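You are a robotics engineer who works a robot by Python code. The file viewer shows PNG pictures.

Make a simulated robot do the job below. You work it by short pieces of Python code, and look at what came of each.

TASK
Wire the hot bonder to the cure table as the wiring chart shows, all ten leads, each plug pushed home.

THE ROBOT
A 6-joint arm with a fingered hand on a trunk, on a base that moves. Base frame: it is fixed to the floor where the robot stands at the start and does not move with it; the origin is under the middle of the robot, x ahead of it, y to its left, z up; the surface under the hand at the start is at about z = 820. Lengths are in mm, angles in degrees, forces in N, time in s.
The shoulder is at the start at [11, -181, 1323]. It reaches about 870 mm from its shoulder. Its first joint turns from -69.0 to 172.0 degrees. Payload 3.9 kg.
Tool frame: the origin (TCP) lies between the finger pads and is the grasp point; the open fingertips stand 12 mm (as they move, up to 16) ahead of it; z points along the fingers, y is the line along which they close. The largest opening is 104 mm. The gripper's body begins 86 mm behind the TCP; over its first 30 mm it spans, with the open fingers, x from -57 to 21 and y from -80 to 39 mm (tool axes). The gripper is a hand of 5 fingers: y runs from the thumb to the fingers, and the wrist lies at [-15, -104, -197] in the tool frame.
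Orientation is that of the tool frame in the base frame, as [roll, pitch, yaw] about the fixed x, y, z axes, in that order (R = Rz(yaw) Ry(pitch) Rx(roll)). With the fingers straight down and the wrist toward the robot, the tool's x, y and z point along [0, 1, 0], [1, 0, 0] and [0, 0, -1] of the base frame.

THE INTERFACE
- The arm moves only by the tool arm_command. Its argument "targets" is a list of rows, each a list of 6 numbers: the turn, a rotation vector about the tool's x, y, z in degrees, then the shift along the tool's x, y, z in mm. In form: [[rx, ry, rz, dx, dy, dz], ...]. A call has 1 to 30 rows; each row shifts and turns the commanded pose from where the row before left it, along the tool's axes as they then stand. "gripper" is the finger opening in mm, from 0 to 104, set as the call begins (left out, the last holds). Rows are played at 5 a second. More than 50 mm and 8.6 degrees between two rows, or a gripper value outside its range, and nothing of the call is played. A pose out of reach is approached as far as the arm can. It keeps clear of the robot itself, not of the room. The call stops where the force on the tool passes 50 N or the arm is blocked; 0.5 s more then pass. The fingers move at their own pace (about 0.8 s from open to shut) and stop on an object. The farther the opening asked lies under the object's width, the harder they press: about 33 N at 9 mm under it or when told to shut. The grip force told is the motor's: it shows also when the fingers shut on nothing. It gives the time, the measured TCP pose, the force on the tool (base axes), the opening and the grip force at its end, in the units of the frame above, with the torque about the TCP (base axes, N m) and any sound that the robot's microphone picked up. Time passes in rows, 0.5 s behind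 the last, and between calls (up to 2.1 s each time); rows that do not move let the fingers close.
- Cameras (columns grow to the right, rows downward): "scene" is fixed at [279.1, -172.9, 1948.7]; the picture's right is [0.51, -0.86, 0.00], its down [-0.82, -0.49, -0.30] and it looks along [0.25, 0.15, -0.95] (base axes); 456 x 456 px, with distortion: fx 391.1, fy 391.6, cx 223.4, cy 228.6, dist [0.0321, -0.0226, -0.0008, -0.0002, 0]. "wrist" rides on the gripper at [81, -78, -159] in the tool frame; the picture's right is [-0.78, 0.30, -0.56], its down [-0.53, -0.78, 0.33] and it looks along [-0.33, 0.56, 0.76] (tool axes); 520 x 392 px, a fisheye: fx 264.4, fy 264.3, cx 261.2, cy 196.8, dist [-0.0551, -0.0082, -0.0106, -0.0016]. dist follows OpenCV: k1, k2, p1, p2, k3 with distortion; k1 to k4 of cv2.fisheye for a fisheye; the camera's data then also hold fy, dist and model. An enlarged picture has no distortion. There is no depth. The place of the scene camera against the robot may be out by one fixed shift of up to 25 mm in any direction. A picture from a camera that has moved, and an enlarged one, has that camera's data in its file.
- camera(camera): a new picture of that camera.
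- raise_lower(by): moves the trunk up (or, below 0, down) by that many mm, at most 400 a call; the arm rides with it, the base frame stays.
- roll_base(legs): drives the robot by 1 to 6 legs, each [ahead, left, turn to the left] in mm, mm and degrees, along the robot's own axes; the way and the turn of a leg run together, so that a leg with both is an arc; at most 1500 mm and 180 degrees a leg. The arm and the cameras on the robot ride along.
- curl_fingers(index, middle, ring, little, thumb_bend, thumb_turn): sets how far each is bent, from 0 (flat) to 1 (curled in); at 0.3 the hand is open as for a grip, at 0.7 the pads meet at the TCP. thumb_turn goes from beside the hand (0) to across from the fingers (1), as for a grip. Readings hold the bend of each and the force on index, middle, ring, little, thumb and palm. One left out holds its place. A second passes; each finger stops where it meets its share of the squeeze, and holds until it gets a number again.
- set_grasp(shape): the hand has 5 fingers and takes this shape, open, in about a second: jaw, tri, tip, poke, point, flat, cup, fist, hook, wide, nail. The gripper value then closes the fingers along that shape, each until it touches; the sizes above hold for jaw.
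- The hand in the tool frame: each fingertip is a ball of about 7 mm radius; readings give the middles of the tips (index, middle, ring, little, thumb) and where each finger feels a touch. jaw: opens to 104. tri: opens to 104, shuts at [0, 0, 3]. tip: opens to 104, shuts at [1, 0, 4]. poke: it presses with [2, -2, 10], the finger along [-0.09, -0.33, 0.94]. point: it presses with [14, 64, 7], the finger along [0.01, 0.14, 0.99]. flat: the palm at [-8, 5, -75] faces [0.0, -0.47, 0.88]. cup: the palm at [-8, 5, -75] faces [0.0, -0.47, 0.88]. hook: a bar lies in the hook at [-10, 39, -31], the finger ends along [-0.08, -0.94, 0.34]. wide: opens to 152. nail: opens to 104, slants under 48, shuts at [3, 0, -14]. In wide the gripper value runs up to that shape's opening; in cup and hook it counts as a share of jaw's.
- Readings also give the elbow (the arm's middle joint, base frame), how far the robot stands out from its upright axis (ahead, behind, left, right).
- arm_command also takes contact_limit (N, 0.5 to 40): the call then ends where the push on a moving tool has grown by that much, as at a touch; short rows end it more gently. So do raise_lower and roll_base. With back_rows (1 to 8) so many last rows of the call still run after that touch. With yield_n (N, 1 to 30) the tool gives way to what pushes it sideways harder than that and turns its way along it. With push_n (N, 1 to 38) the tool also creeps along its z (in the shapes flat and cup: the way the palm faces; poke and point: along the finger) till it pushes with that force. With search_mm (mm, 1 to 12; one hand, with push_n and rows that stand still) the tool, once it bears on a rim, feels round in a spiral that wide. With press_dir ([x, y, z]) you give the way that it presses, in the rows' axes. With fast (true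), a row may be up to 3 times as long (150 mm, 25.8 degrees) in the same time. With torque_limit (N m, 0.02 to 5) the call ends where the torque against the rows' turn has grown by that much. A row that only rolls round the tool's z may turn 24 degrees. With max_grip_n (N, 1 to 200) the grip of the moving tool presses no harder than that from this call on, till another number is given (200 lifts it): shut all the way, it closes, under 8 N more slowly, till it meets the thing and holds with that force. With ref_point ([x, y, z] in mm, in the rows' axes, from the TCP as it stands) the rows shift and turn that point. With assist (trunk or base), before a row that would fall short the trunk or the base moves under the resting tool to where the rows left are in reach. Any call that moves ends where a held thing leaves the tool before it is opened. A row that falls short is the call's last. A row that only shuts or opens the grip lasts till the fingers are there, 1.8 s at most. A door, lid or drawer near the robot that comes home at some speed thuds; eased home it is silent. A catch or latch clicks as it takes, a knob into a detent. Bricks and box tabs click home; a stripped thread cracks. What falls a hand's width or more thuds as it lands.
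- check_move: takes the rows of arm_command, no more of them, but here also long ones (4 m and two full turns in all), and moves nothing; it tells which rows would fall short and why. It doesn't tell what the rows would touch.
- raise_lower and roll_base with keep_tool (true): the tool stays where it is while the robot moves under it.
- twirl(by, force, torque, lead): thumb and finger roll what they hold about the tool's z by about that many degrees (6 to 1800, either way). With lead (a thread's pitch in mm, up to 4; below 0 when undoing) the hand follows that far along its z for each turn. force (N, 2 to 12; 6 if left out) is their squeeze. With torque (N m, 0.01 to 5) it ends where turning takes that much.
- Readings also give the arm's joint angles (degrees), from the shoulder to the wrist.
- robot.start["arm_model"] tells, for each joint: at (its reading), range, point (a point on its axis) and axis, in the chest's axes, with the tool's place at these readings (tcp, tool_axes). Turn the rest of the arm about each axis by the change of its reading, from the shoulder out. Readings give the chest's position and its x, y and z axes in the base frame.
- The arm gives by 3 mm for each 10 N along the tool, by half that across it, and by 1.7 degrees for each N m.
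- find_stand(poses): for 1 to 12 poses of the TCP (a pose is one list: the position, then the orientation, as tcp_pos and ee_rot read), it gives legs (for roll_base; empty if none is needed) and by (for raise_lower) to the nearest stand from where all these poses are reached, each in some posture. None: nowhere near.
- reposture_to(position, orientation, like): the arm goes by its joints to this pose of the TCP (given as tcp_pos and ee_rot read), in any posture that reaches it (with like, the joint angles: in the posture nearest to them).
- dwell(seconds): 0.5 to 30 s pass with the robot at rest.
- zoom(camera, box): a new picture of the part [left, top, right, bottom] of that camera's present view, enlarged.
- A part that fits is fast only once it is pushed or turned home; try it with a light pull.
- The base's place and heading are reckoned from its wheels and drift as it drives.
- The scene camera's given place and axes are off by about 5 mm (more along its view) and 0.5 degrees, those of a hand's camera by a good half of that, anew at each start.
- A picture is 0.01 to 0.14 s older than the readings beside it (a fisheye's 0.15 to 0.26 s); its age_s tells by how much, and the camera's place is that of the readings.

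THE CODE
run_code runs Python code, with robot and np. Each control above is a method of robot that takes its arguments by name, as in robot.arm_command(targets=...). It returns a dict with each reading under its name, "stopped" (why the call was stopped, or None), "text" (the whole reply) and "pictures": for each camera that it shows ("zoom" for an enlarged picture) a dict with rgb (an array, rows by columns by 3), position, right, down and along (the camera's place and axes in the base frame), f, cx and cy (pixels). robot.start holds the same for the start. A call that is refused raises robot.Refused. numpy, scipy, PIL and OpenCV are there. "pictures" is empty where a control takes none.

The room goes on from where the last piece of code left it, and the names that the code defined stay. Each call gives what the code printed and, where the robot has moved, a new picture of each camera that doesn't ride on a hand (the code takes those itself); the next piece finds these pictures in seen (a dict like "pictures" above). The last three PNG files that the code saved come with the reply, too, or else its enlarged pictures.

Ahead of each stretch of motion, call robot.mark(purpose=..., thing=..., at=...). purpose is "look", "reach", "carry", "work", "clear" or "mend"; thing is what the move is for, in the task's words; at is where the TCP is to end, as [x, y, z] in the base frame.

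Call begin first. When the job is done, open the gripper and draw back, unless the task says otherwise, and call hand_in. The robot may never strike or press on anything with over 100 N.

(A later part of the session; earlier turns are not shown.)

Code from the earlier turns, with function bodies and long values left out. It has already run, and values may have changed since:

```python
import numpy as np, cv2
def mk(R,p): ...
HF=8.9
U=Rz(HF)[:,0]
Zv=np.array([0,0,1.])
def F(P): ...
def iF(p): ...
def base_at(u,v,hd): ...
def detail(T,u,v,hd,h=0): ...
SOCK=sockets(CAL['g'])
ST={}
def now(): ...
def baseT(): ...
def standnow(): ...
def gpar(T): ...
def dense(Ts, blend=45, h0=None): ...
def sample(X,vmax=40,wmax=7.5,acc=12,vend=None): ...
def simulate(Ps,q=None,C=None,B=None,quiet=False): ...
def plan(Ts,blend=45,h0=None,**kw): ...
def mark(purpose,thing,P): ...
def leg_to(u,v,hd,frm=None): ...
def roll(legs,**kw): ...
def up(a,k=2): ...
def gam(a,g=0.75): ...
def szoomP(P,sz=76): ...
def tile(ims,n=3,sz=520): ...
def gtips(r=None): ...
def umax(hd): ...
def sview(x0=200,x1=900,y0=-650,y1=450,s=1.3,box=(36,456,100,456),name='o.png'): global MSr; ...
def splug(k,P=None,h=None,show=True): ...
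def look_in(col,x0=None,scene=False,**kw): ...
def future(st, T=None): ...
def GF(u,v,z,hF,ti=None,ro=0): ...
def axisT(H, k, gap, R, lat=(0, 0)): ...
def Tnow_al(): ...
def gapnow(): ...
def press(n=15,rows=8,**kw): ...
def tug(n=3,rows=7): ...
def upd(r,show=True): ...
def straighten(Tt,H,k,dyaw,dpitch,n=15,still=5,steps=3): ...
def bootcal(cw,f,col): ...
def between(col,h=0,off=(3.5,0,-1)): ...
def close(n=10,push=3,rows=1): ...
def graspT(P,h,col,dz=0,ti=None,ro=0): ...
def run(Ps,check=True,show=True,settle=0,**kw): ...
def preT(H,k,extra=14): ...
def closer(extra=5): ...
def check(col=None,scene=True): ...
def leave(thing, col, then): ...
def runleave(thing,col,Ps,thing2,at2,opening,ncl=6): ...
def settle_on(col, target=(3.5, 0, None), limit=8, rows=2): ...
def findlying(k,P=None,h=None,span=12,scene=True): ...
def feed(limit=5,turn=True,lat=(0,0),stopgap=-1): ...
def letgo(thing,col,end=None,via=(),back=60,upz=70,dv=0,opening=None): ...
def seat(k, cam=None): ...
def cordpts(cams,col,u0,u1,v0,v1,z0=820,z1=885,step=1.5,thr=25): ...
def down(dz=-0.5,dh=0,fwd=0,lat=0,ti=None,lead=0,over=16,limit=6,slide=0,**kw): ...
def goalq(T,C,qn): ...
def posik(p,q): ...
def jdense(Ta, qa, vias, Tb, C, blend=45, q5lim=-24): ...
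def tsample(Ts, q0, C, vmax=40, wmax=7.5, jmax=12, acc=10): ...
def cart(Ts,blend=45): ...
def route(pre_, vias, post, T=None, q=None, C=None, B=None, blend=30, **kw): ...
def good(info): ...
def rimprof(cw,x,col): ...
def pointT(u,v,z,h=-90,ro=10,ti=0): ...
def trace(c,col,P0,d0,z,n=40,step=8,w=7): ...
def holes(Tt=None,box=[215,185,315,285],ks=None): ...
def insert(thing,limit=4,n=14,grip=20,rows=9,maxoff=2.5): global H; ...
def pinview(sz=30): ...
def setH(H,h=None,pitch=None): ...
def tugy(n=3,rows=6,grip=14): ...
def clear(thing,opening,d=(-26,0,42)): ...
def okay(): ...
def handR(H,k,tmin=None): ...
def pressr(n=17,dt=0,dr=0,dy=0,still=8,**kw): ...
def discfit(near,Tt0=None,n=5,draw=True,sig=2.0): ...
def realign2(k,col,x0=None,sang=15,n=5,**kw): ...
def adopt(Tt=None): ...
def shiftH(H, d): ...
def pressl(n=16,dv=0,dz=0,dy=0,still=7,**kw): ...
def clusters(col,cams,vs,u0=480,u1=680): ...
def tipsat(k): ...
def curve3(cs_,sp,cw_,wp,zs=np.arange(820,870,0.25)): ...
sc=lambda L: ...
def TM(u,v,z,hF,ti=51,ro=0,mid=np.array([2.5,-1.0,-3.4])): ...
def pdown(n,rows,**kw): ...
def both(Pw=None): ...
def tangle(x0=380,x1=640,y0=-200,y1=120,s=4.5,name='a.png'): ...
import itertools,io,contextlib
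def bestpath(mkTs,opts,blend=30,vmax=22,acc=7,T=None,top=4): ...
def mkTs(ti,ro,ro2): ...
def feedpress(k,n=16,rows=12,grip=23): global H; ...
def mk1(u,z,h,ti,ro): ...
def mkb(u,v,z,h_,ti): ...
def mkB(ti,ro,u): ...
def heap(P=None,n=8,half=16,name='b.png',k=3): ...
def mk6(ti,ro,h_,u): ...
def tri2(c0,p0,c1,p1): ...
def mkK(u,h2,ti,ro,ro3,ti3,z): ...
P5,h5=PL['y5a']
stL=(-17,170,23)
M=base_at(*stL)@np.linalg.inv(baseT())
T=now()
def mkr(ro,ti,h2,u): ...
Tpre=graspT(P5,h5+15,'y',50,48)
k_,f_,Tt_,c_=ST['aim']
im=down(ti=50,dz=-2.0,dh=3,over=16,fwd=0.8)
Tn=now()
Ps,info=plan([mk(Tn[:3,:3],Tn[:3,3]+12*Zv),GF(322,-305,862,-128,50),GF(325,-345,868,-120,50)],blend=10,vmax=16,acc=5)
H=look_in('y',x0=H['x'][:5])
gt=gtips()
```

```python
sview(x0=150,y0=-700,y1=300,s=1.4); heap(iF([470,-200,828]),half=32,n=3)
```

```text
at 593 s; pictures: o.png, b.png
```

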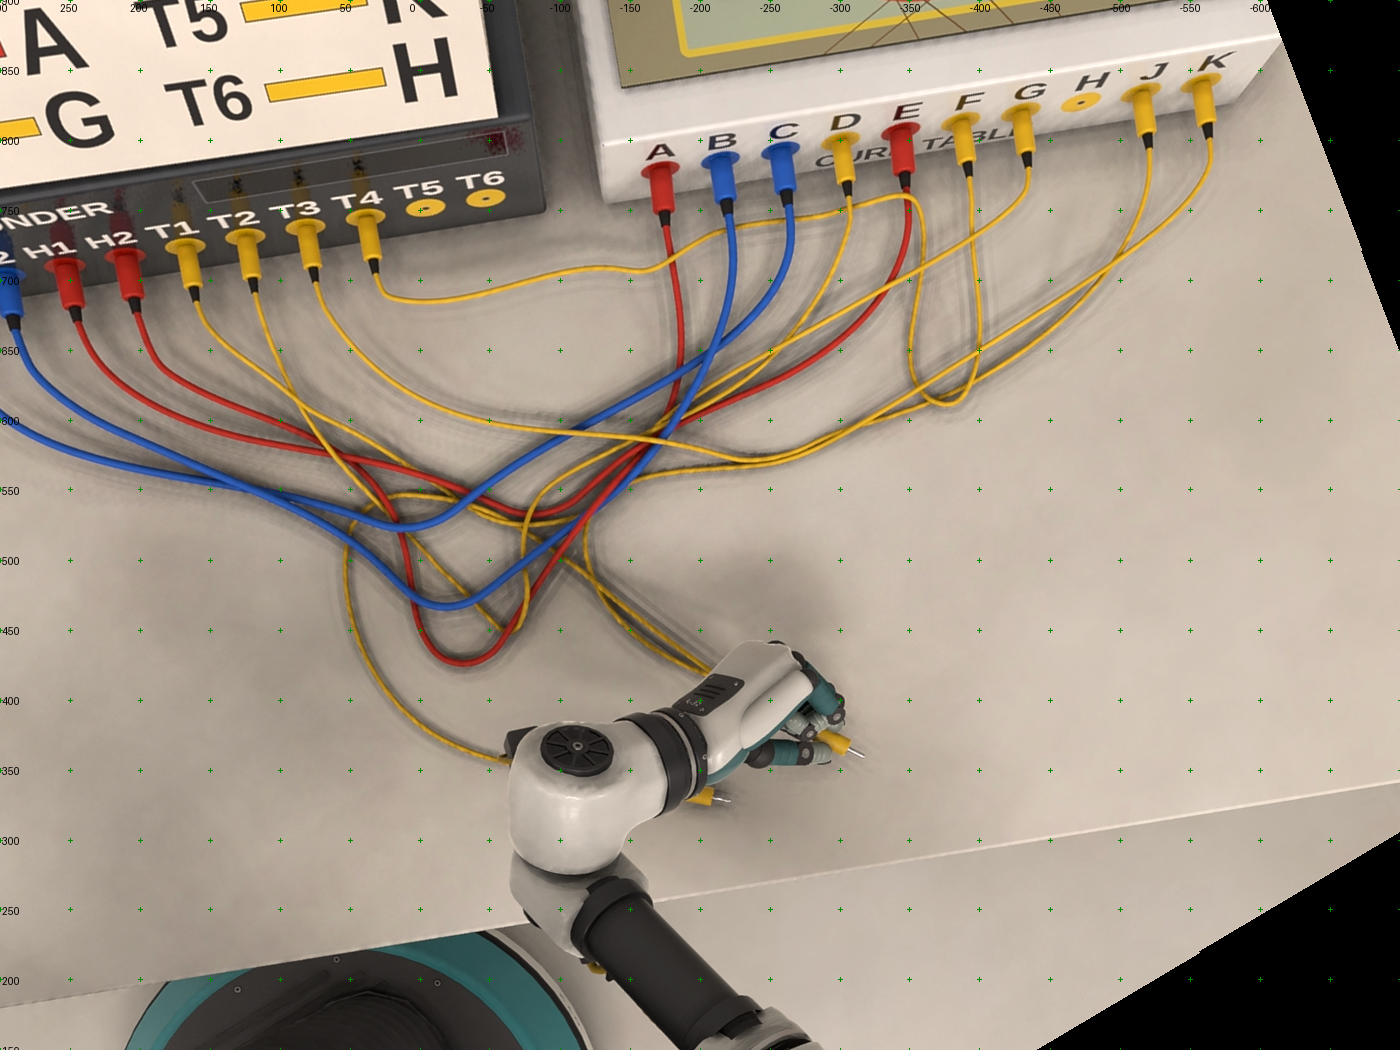

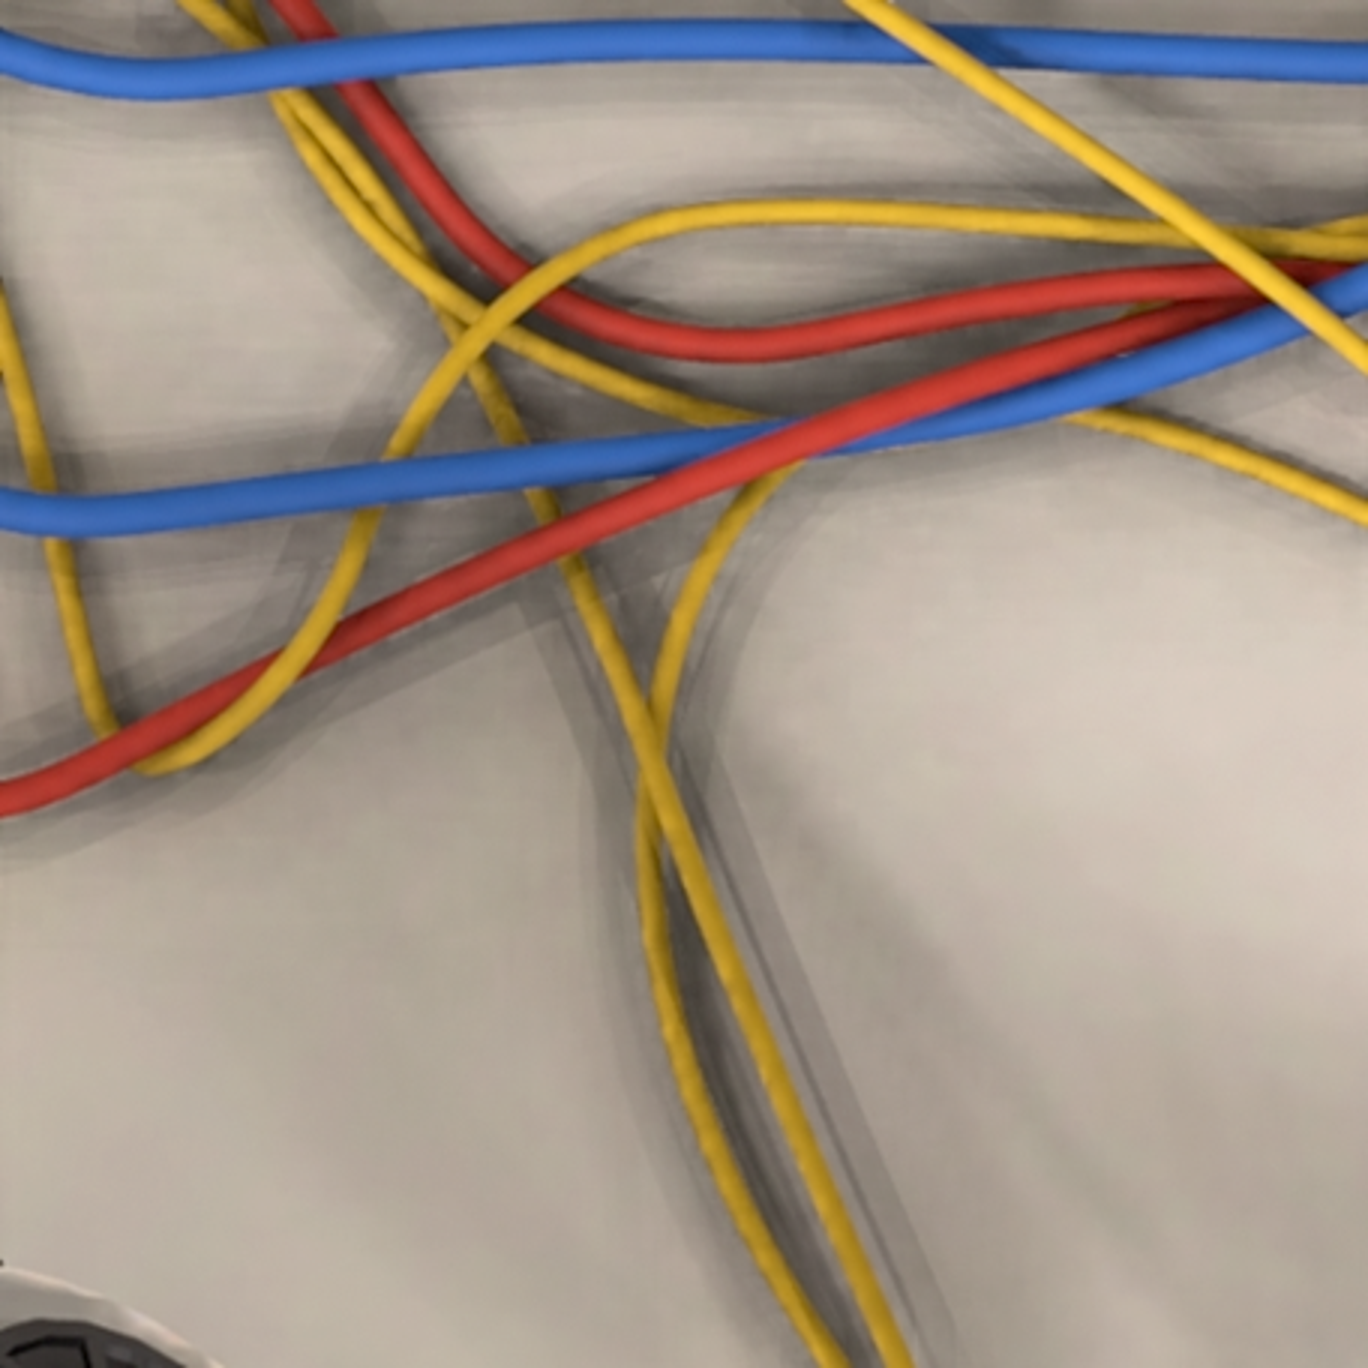

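```python
stR=(-23,-300,31); M=base_at(*stR)@np.linalg.inv(baseT()); Tend=GF(520,-600,900,-76,47,-10); Ttr=np.linalg.inv(M)@Tend; print(F(Ttr[:3,3]),gpar(Ttr)-[HF,0,0])
ST['roll']=-10; print(detail(axisT(H,'H',-10,handR(H,'H')),*stR)); print(detail(Tend,*stR))
Ps,info=plan([GF(380,-300,890,-105,49,-3),Ttr],blend=30,vmax=26,acc=6); print(good(info))
```

```text
[ 483.1 -211.5  900. ] [-83.9  47.  -10. ]
m 17 q [21, 49, 47, 93, -52, -139] col 178 tb 131 bx 39
m 39 q [-16, 36, 105, -15, -76, 14] col 128 tb 119 bx 202
sim n=13 err 0.0 dq 7 col 126 tb 69 bx 219 |q5| 76 jm [23, 59, 35, 149, 26, 106] end [-15, 36, 104, -15, -76, 13]
True
at 593 s; pictures: none, as the robot has not moved
```

```python
mark('carry','last yellow lead plug to socket H',preT(H,'H',12)[:3,3])
r=run(Ps); r=roll([leg_to(*stR)])
Tt=discfit(iF([727,-581,865]),n=7,sig=12); H=look_in('y',x0=H['x'][:5]); sview(x0=150,y0=-700,y1=300,s=1.4)
```

```text
t=596.3 stop=None tcpF=[485.4, -211.6, 899.7] g=[-84, 47, -10] f=[-0.7, -0.3, 0.3] w=1.9 gf=6.2 ff=[7.9, 7.9] 
t=600.5 stop=None tcpF=[524.4, -601.4, 900.5] g=[-76, 47, -10] f=[1.0, 0.0, -0.3] w=0.0 gf=7.0 ff=[8.1, 7.9] 
stand [ -17.2 -294.9   30.7]
discfit [('H', 72), ('J', 57), ('G', 57), ('K', 31), ('F', 57), ('E', 50)] inl 227 324 x [-2.83, -0.67, -4.53, 0.37, 0.22, -0.14] tcp shift [-2.75, 4.24, -0.79]
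in hand: P [3.57, 0.05, -4.56] h -4.2+-0.4 pitch 0.4+-0.3 front [17.53, -0.99, -4.47] grip 14.5 mid [3.1, 0.3, -3.1] inl 102/103 (w61 s0 b21 c21) off [0.0, -0.0, -0.0]
at 606 s; pictures: scene, o.png
```

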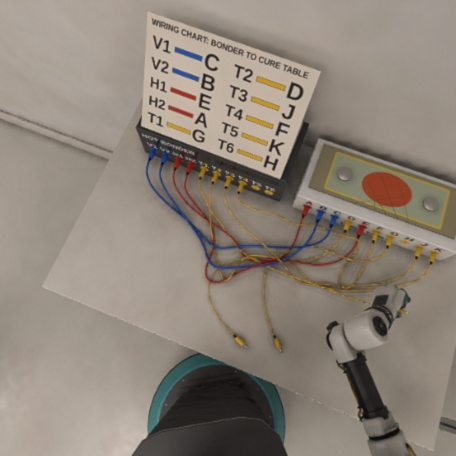

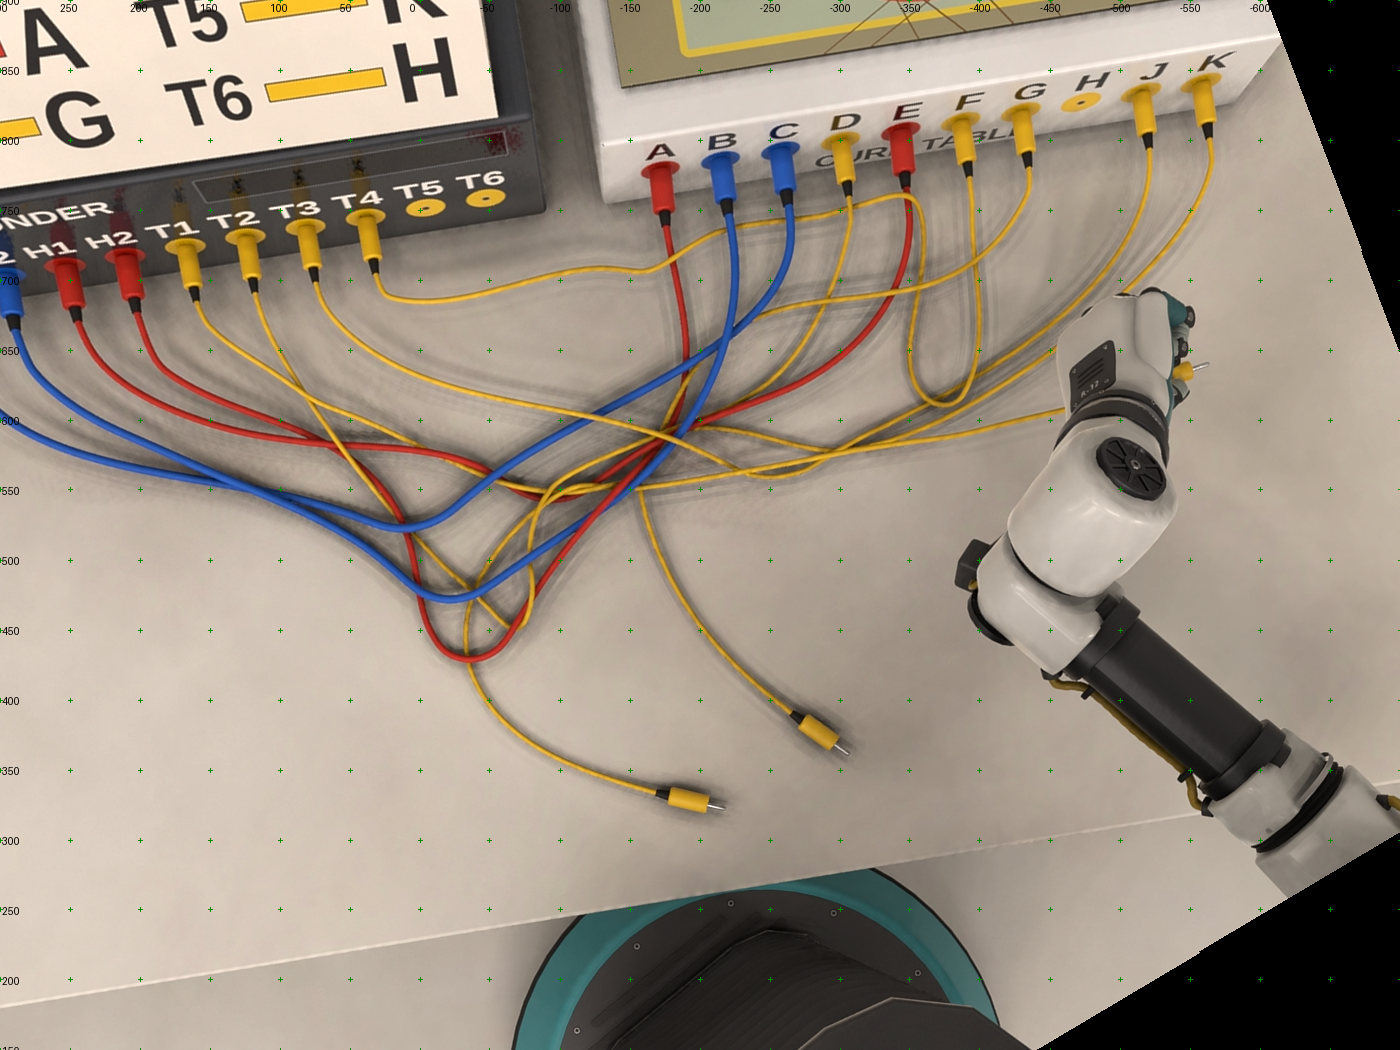

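```python
adopt(Tt); Tt=discfit(iF([727,-581,865]),n=7,sig=4); adopt(Tt)
ST['roll']=-10; Tp=preT(H,'H',12); print(F(Tp[:3,3]),gpar(Tp)); print(detail(axisT(H,'H',-10,handR(H,'H')),*standnow()))
def mkH(ro,ti,u): return [GF(u,-595,902,-48,ti,ro),GF(655,-583,890,-8,(ti+46)/2,(ro-10)/2-4),Tp]
out=bestpath(mkH,itertools.product((-28,-20),(38,44),(590,610)),blend=25,vmax=26,acc=7,top=4)
```

```text
discfit [('H', 72), ('J', 58), ('G', 57), ('K', 31), ('F', 57), ('E', 50)] inl 325 325 x [-1.76, 0.75, -2.42, 0.2, 0.07, -0.21] tcp shift [-2.25, 1.42, -0.36]
[ 686.3 -581.2  869.5] [ 14.5  45.9 -10. ]
m 16 q [21, 49, 48, 89, -53, -133] col 178 tb 138 bx 37
(-28, 38, 610) n 16 dq 16 q5 39 tb 121 bx 68 col 125 [50. 59. 39. 69. 38. 46.]
(-28, 38, 590) n 16 dq 16 q5 39 tb 121 bx 68 col 125 [50. 59. 39. 69. 38. 46.]
(-28, 44, 610) n 16 dq 17 q5 37 tb 121 bx 68 col 125 [50. 59. 39. 69. 38. 46.]
(-28, 44, 590) n 16 dq 17 q5 37 tb 121 bx 68 col 125 [50. 59. 39. 69. 38. 46.]
at 606 s; pictures: 2636_zoom.png, 2637_zoom.png, 2638_zoom.png
```

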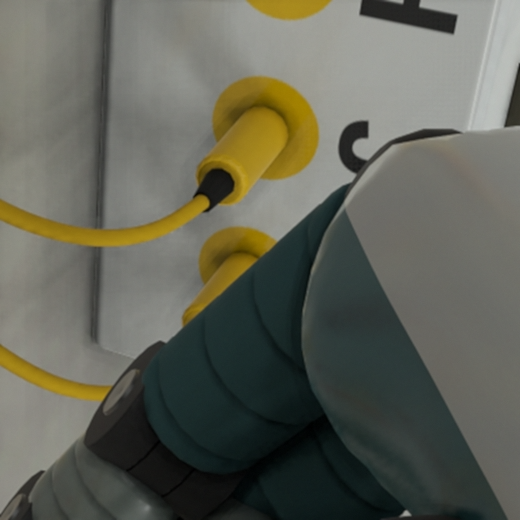

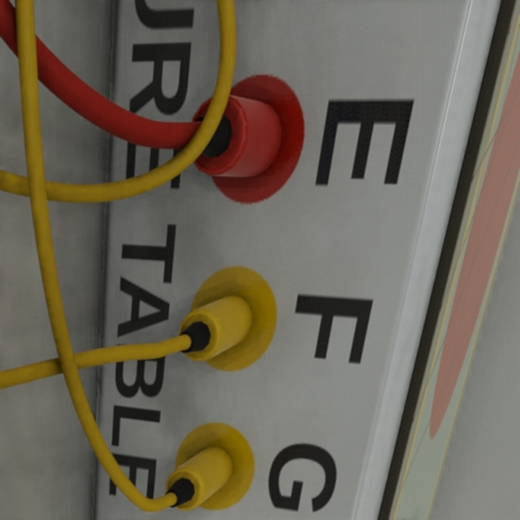

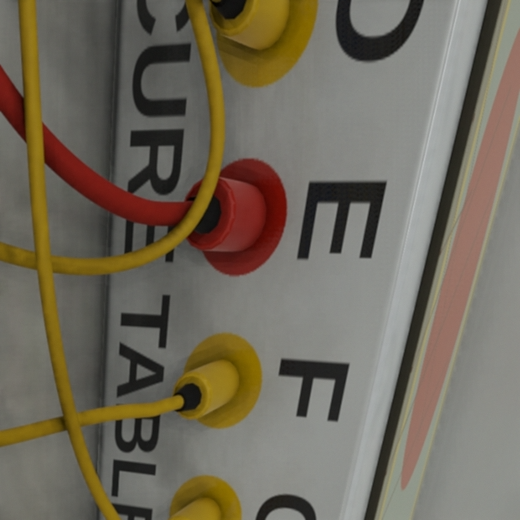

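```python
Ps=[o for o in out if o[1]==(-28,44,590)][0][2]; r=run(Ps,settle=2)
H=realign2('H','y',x0=H['x'][:5])
tile([H['im'][0],pinview(),holes()],3,620).save('a.png')
```

```text
t=610.7 stop=None tcpF=[685.7, -581.3, 869.5] g=[6, 46, -10] f=[-0.6, 0.4, -0.4] w=0.0 gf=6.0 ff=[8.5, 7.8] [('mean force', [-0.3, 0.7, -0.3])]
discfit [('H', 32), ('J', 57), ('G', 25), ('K', 56)] inl 165 170 x [0.34, -1.98, 3.23, 0.21, 0.06, -0.04] tcp shift [0.67, 4.0, -1.56]
in hand: P [3.13, 1.22, -5.93] h -8.0+-0.5 pitch -6.5+-0.4 front [16.91, -0.71, -7.51] grip 14.2 mid [3.2, 1.2, -4.1] inl 82/99 (w57 s0 b21 c21) off [-0.0, 0.0, -0.0]
H shoulder [-25.19, 1.88, -3.9] tip [-13.28, 1.14, -5.22] yaw -3.6 pitch -6.3
at 611 s; pictures: scene, a.png
```

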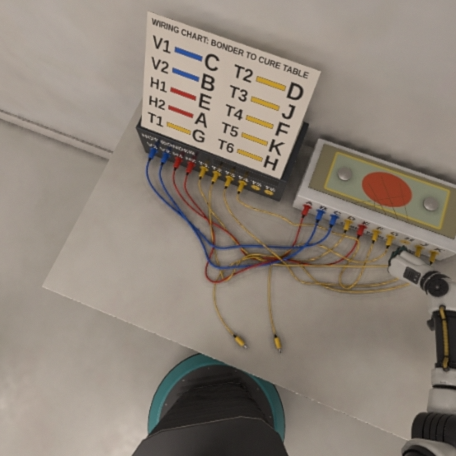

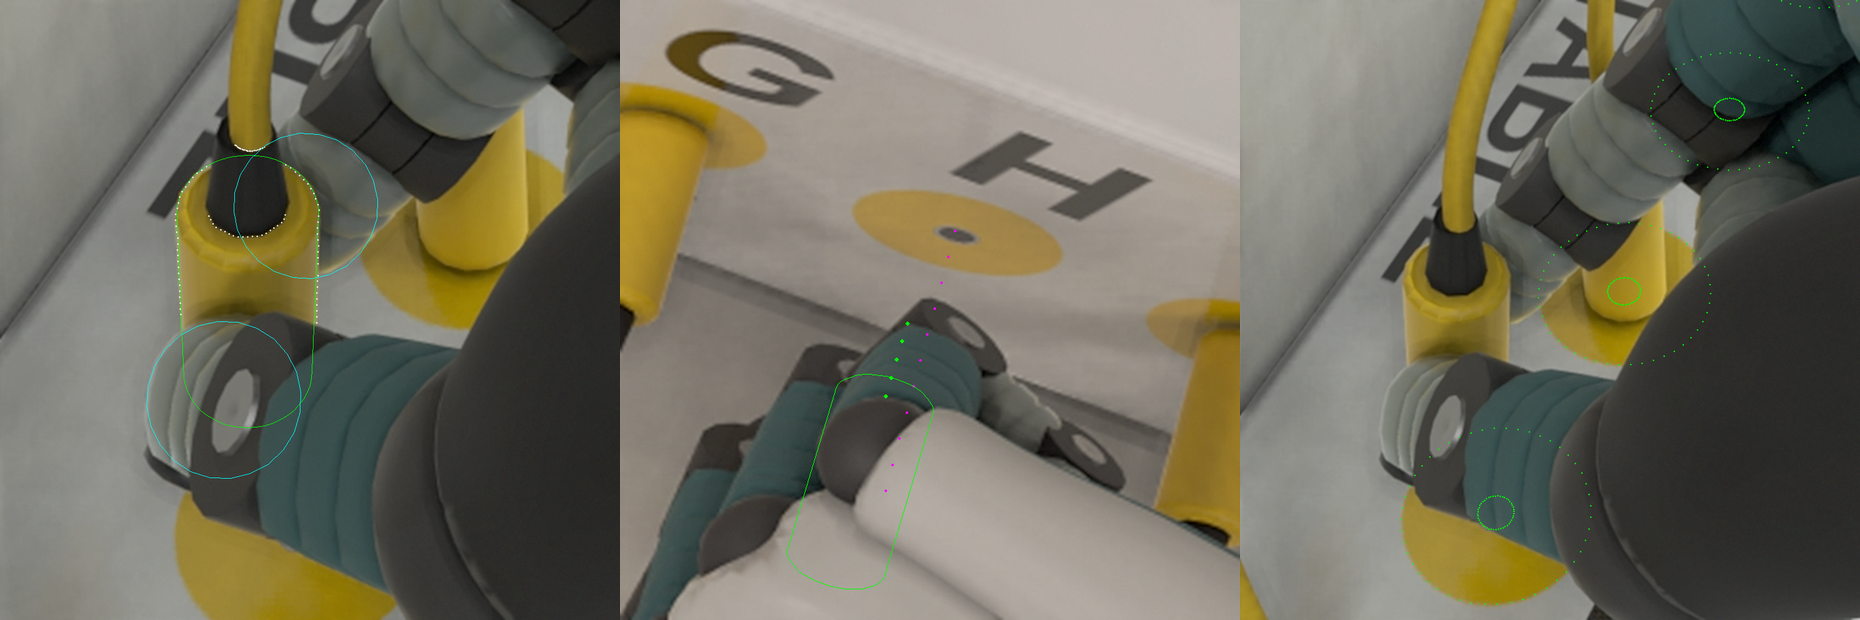

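```python
k,H,Tt,r0=ST['al']; print(gpar(preT(H,'H',5))-[HF,0,0], detail(axisT(H,'H',-9,handR(H,'H')),*standnow()))
mark('work','yellow plug into socket H',axisT(H,k,0,handR(H,k))[:3,3]); closer(5)
H=realign2('H','y',x0=H['x'][:5])
tile([H['im'][0],pinview(),holes()],3,620).save('a.png')
```

```text
[ 9.3 52.  -9.9] m 18 q [21, 50, 44, 99, -54, -148] col 180 tb 125 bx 42
t=612.1 stop=None tcpF=[694.0, -585.6, 871.1] g=[9, 52, -10] f=[-1.2, 1.2, 0.2] w=1.3 gf=6.4 ff=[8.8, 7.9] [('mean force', [-0.7, 0.6, -0.4])]
discfit [('H', 29), ('J', 56), ('G', 33), ('K', 56)] inl 174 174 x [0.72, -1.56, 0.79, 0.19, 0.08, -0.07] tcp shift [-0.9, 2.4, -0.11]
in hand: P [2.86, 0.57, -5.35] h -12.3+-0.5 pitch -5.8+-0.3 front [16.47, -2.4, -6.78] grip 14.4 mid [2.8, 1.0, -3.3] inl 98/102 (w60 s0 b21 c21) off [0.0, -0.0, -0.0]
H shoulder [-17.15, -3.14, 1.48] tip [-5.17, -3.82, 1.72] yaw -3.2 pitch 1.2
at 612 s; pictures: scene, a.png
```

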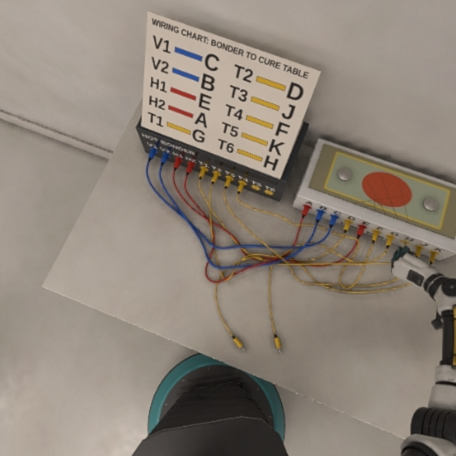

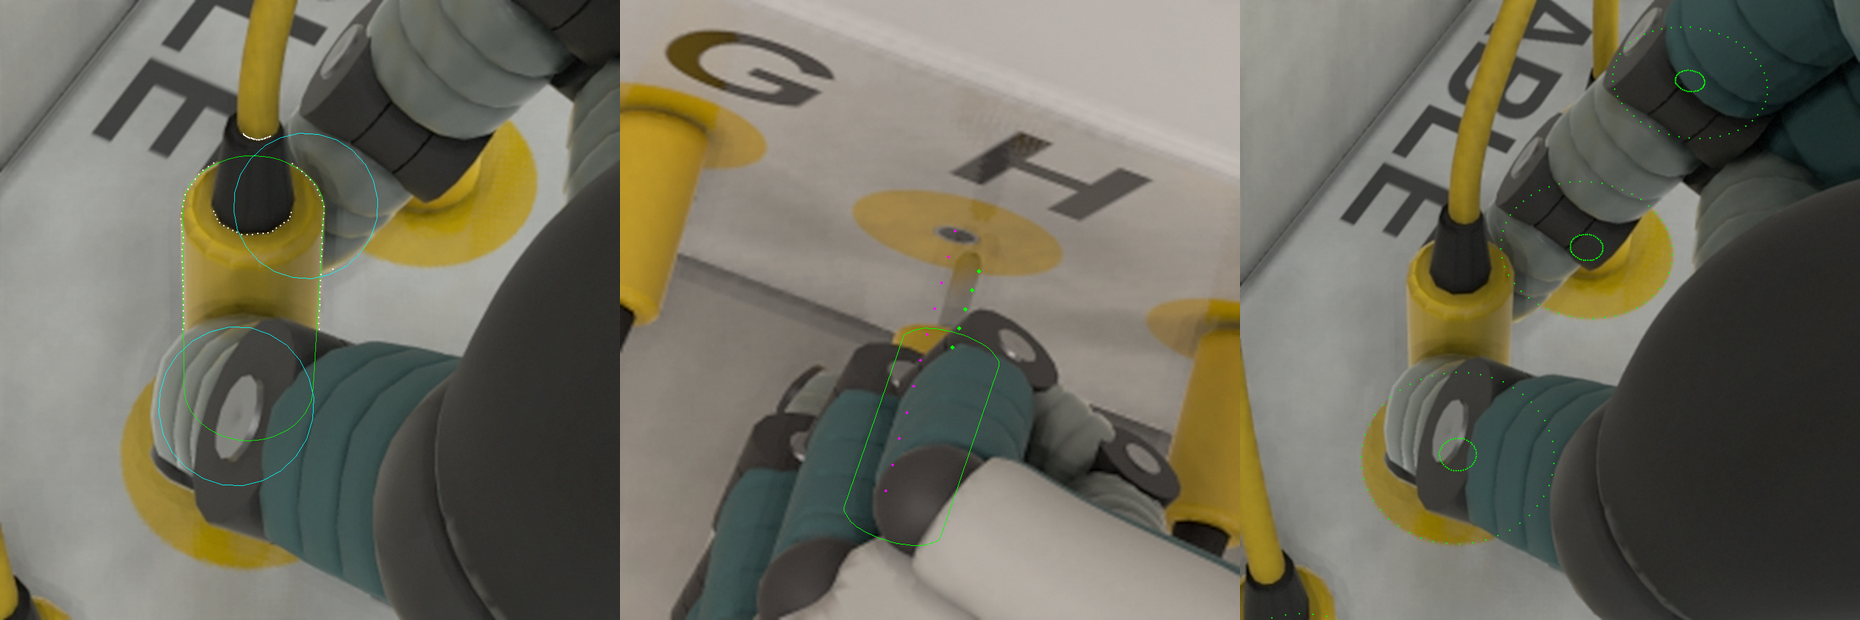

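```python
H=shiftH(H,2.0); H=setH(H,h=H['h']+1.0); im0=pinview()
g=feed(limit=4,turn=False); H=realign2('H','y',x0=H['x'][:5])
tile([im0,H['im'][0],pinview()],3,620).save('a.png')
```

```text
H shoulder [-15.5, -2.15, 0.94] tip [-3.52, -2.83, 1.18] yaw -3.2 pitch 1.2
H shoulder [-15.48, -1.67, 0.87] tip [-3.49, -2.14, 1.08] yaw -2.3 pitch 1.0
t=614.0 stop=stopped in row 6: the force on the tool changed by as much as was asked; th tcpF=[703.1, -584.8, 870.3] g=[9, 52, -10] f=[1.1, 0.9, -0.2] w=2.1 gf=12.2 ff=[14.1, 12.9] 
gap by the hand 6.4  pinch off axis -0.2 -0.2
discfit [('H', 33), ('J', 56), ('G', 29), ('K', 56)] inl 171 174 x [1.13, -2.18, 1.76, 0.29, 0.08, -0.17] tcp shift [-0.85, 3.89, -0.31]
in hand: P [3.97, 1.03, -4.75] h -7.7+-0.5 pitch -6.2+-0.3 front [17.76, -0.85, -6.26] grip 15.1 mid [3.2, 1.8, -2.5] inl 97/101 (w59 s0 b21 c21) off [-0.0, 0.0, -0.0]
H shoulder [-7.44, -0.32, 0.2] tip [4.56, -0.07, 0.21] yaw 1.2 pitch 0.0
at 614 s; pictures: scene, a.png
```

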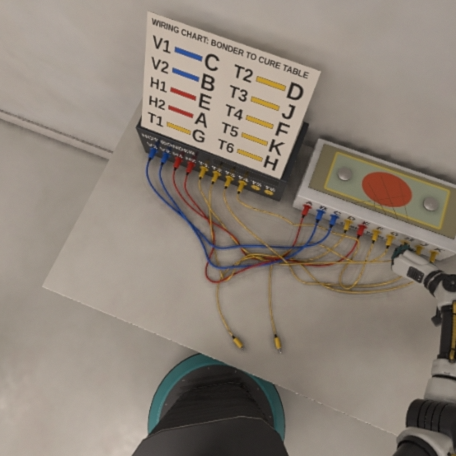

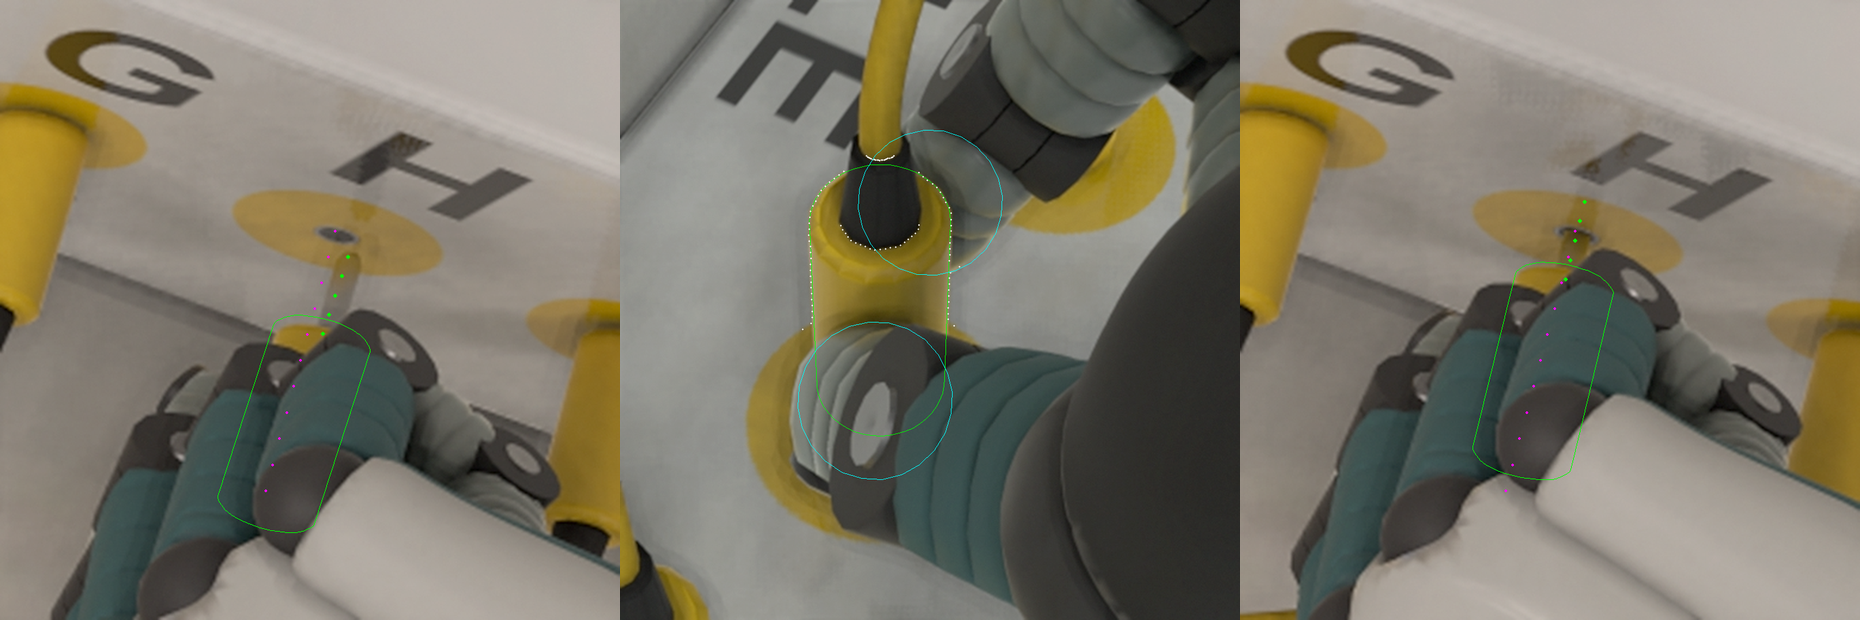

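```python
r=pressl(18,dv=-0.5,dz=0,dy=-3,still=12,max_grip_n=25)
H=realign2('H','y',x0=H['x'][:5]); tile([H['im'][0],pinview()],2,700).save('a.png')
```

```text
t=617.0 stop=None tcpF=[714.3, -584.9, 869.9] g=[7, 52, -10] f=[-17.3, 2.0, 3.9] w=2.2 gf=24.3 ff=[30.8, 29.6] [('mean force', [-14.1, 3.1, 2.2]), ('heard', 'snap')]
gap by the hand -3.8  pinch off axis -1.0 -0.2
moment [0.03, 0.05, 0.06] [[0.9, 9.0, 5.1], None, None, None, [1.1, -2.9, 3.1]]
discfit [('H', 30), ('J', 56), ('G', 22), ('K', 55), ('F', 10)] inl 169 173 x [0.54, -1.95, 1.05, 0.24, 0.05, -0.08] tcp shift [-0.96, 2.87, -0.64]
in hand: P [1.23, 2.95, -4.64] h -6.4+-0.5 pitch -5.6+-0.4 front [15.08, 1.41, -6.01] grip 12.9 mid [2.5, 2.8, -3.4] inl 87/87 (w45 s0 b21 c21) off [0.0, 0.0, -0.0]
H shoulder [0.37, 0.33, -0.2] tip [12.37, 0.36, -0.15] yaw 0.2 pitch 0.3
at 617 s; pictures: scene, a.png
```

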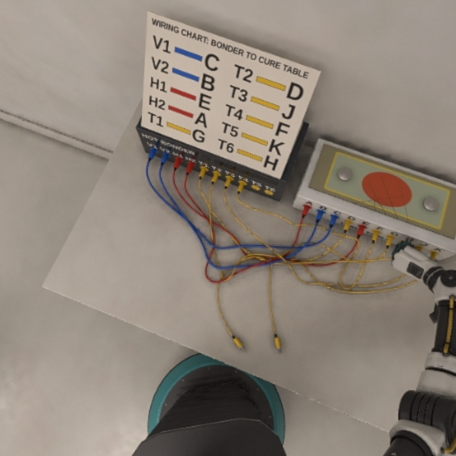

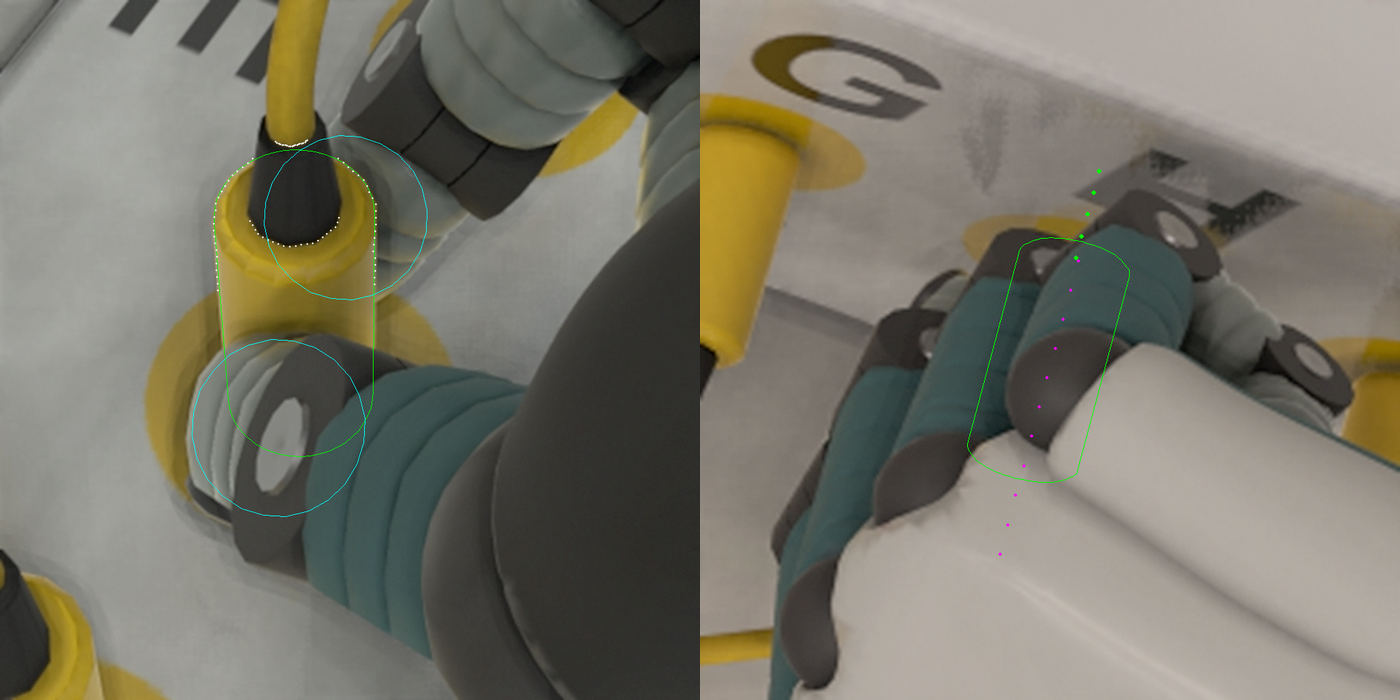

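```python
r=tugy(n=2.2); H=realign2('H','y',x0=H['x'][:5])
tangle(x0=400,x1=700,y0=-340,y1=30,s=4,name='a.png'); heap(iF([535,-235,830]),half=20,n=6)
ims=[splug('y5b'),splug('y6b',P=iF([325,-335,827]),h=-140+HF)]; tile(ims,2,456).save('c.png')
```

```text
t=618.8 stop=None tcpF=[710.8, -586.1, 871.4] g=[6, 52, -10] f=[4.0, -0.2, 1.0] w=2.2 gf=13.9 ff=[14.1, 15.0] [('mean force', [1.5, 1.2, 0.9])]
gap by the hand 3.0  pinch off axis -0.9 1.3
discfit [('H', 37), ('J', 56), ('G', 28), ('K', 56), ('F', 6)] inl 175 183 x [-0.97, -2.12, 0.87, 0.32, 0.12, -0.09] tcp shift [-1.28, 2.5, -1.89]
in hand: P [1.68, 1.8, -5.93] h -4.4+-0.7 pitch -5.1+-0.5 front [15.59, 0.73, -7.18] grip 15.9 mid [-0.3, 1.8, -5.8] inl 68/78 (w45 s0 b21 c12) off [-0.0, -0.0, -0.0]
H shoulder [-1.01, -0.28, -0.05] tip [10.99, 0.07, 0.18] yaw 1.7 pitch 1.1
y5b F [ 289.7 -236.8  826.6] hF -119.3 inl 117 120 moved 12.3
y6b F [ 330.4 -339.2  826.6] hF -144.8 inl 117 120 moved 30.2
at 619 s; pictures: scene, a.png, b.png, c.png
```

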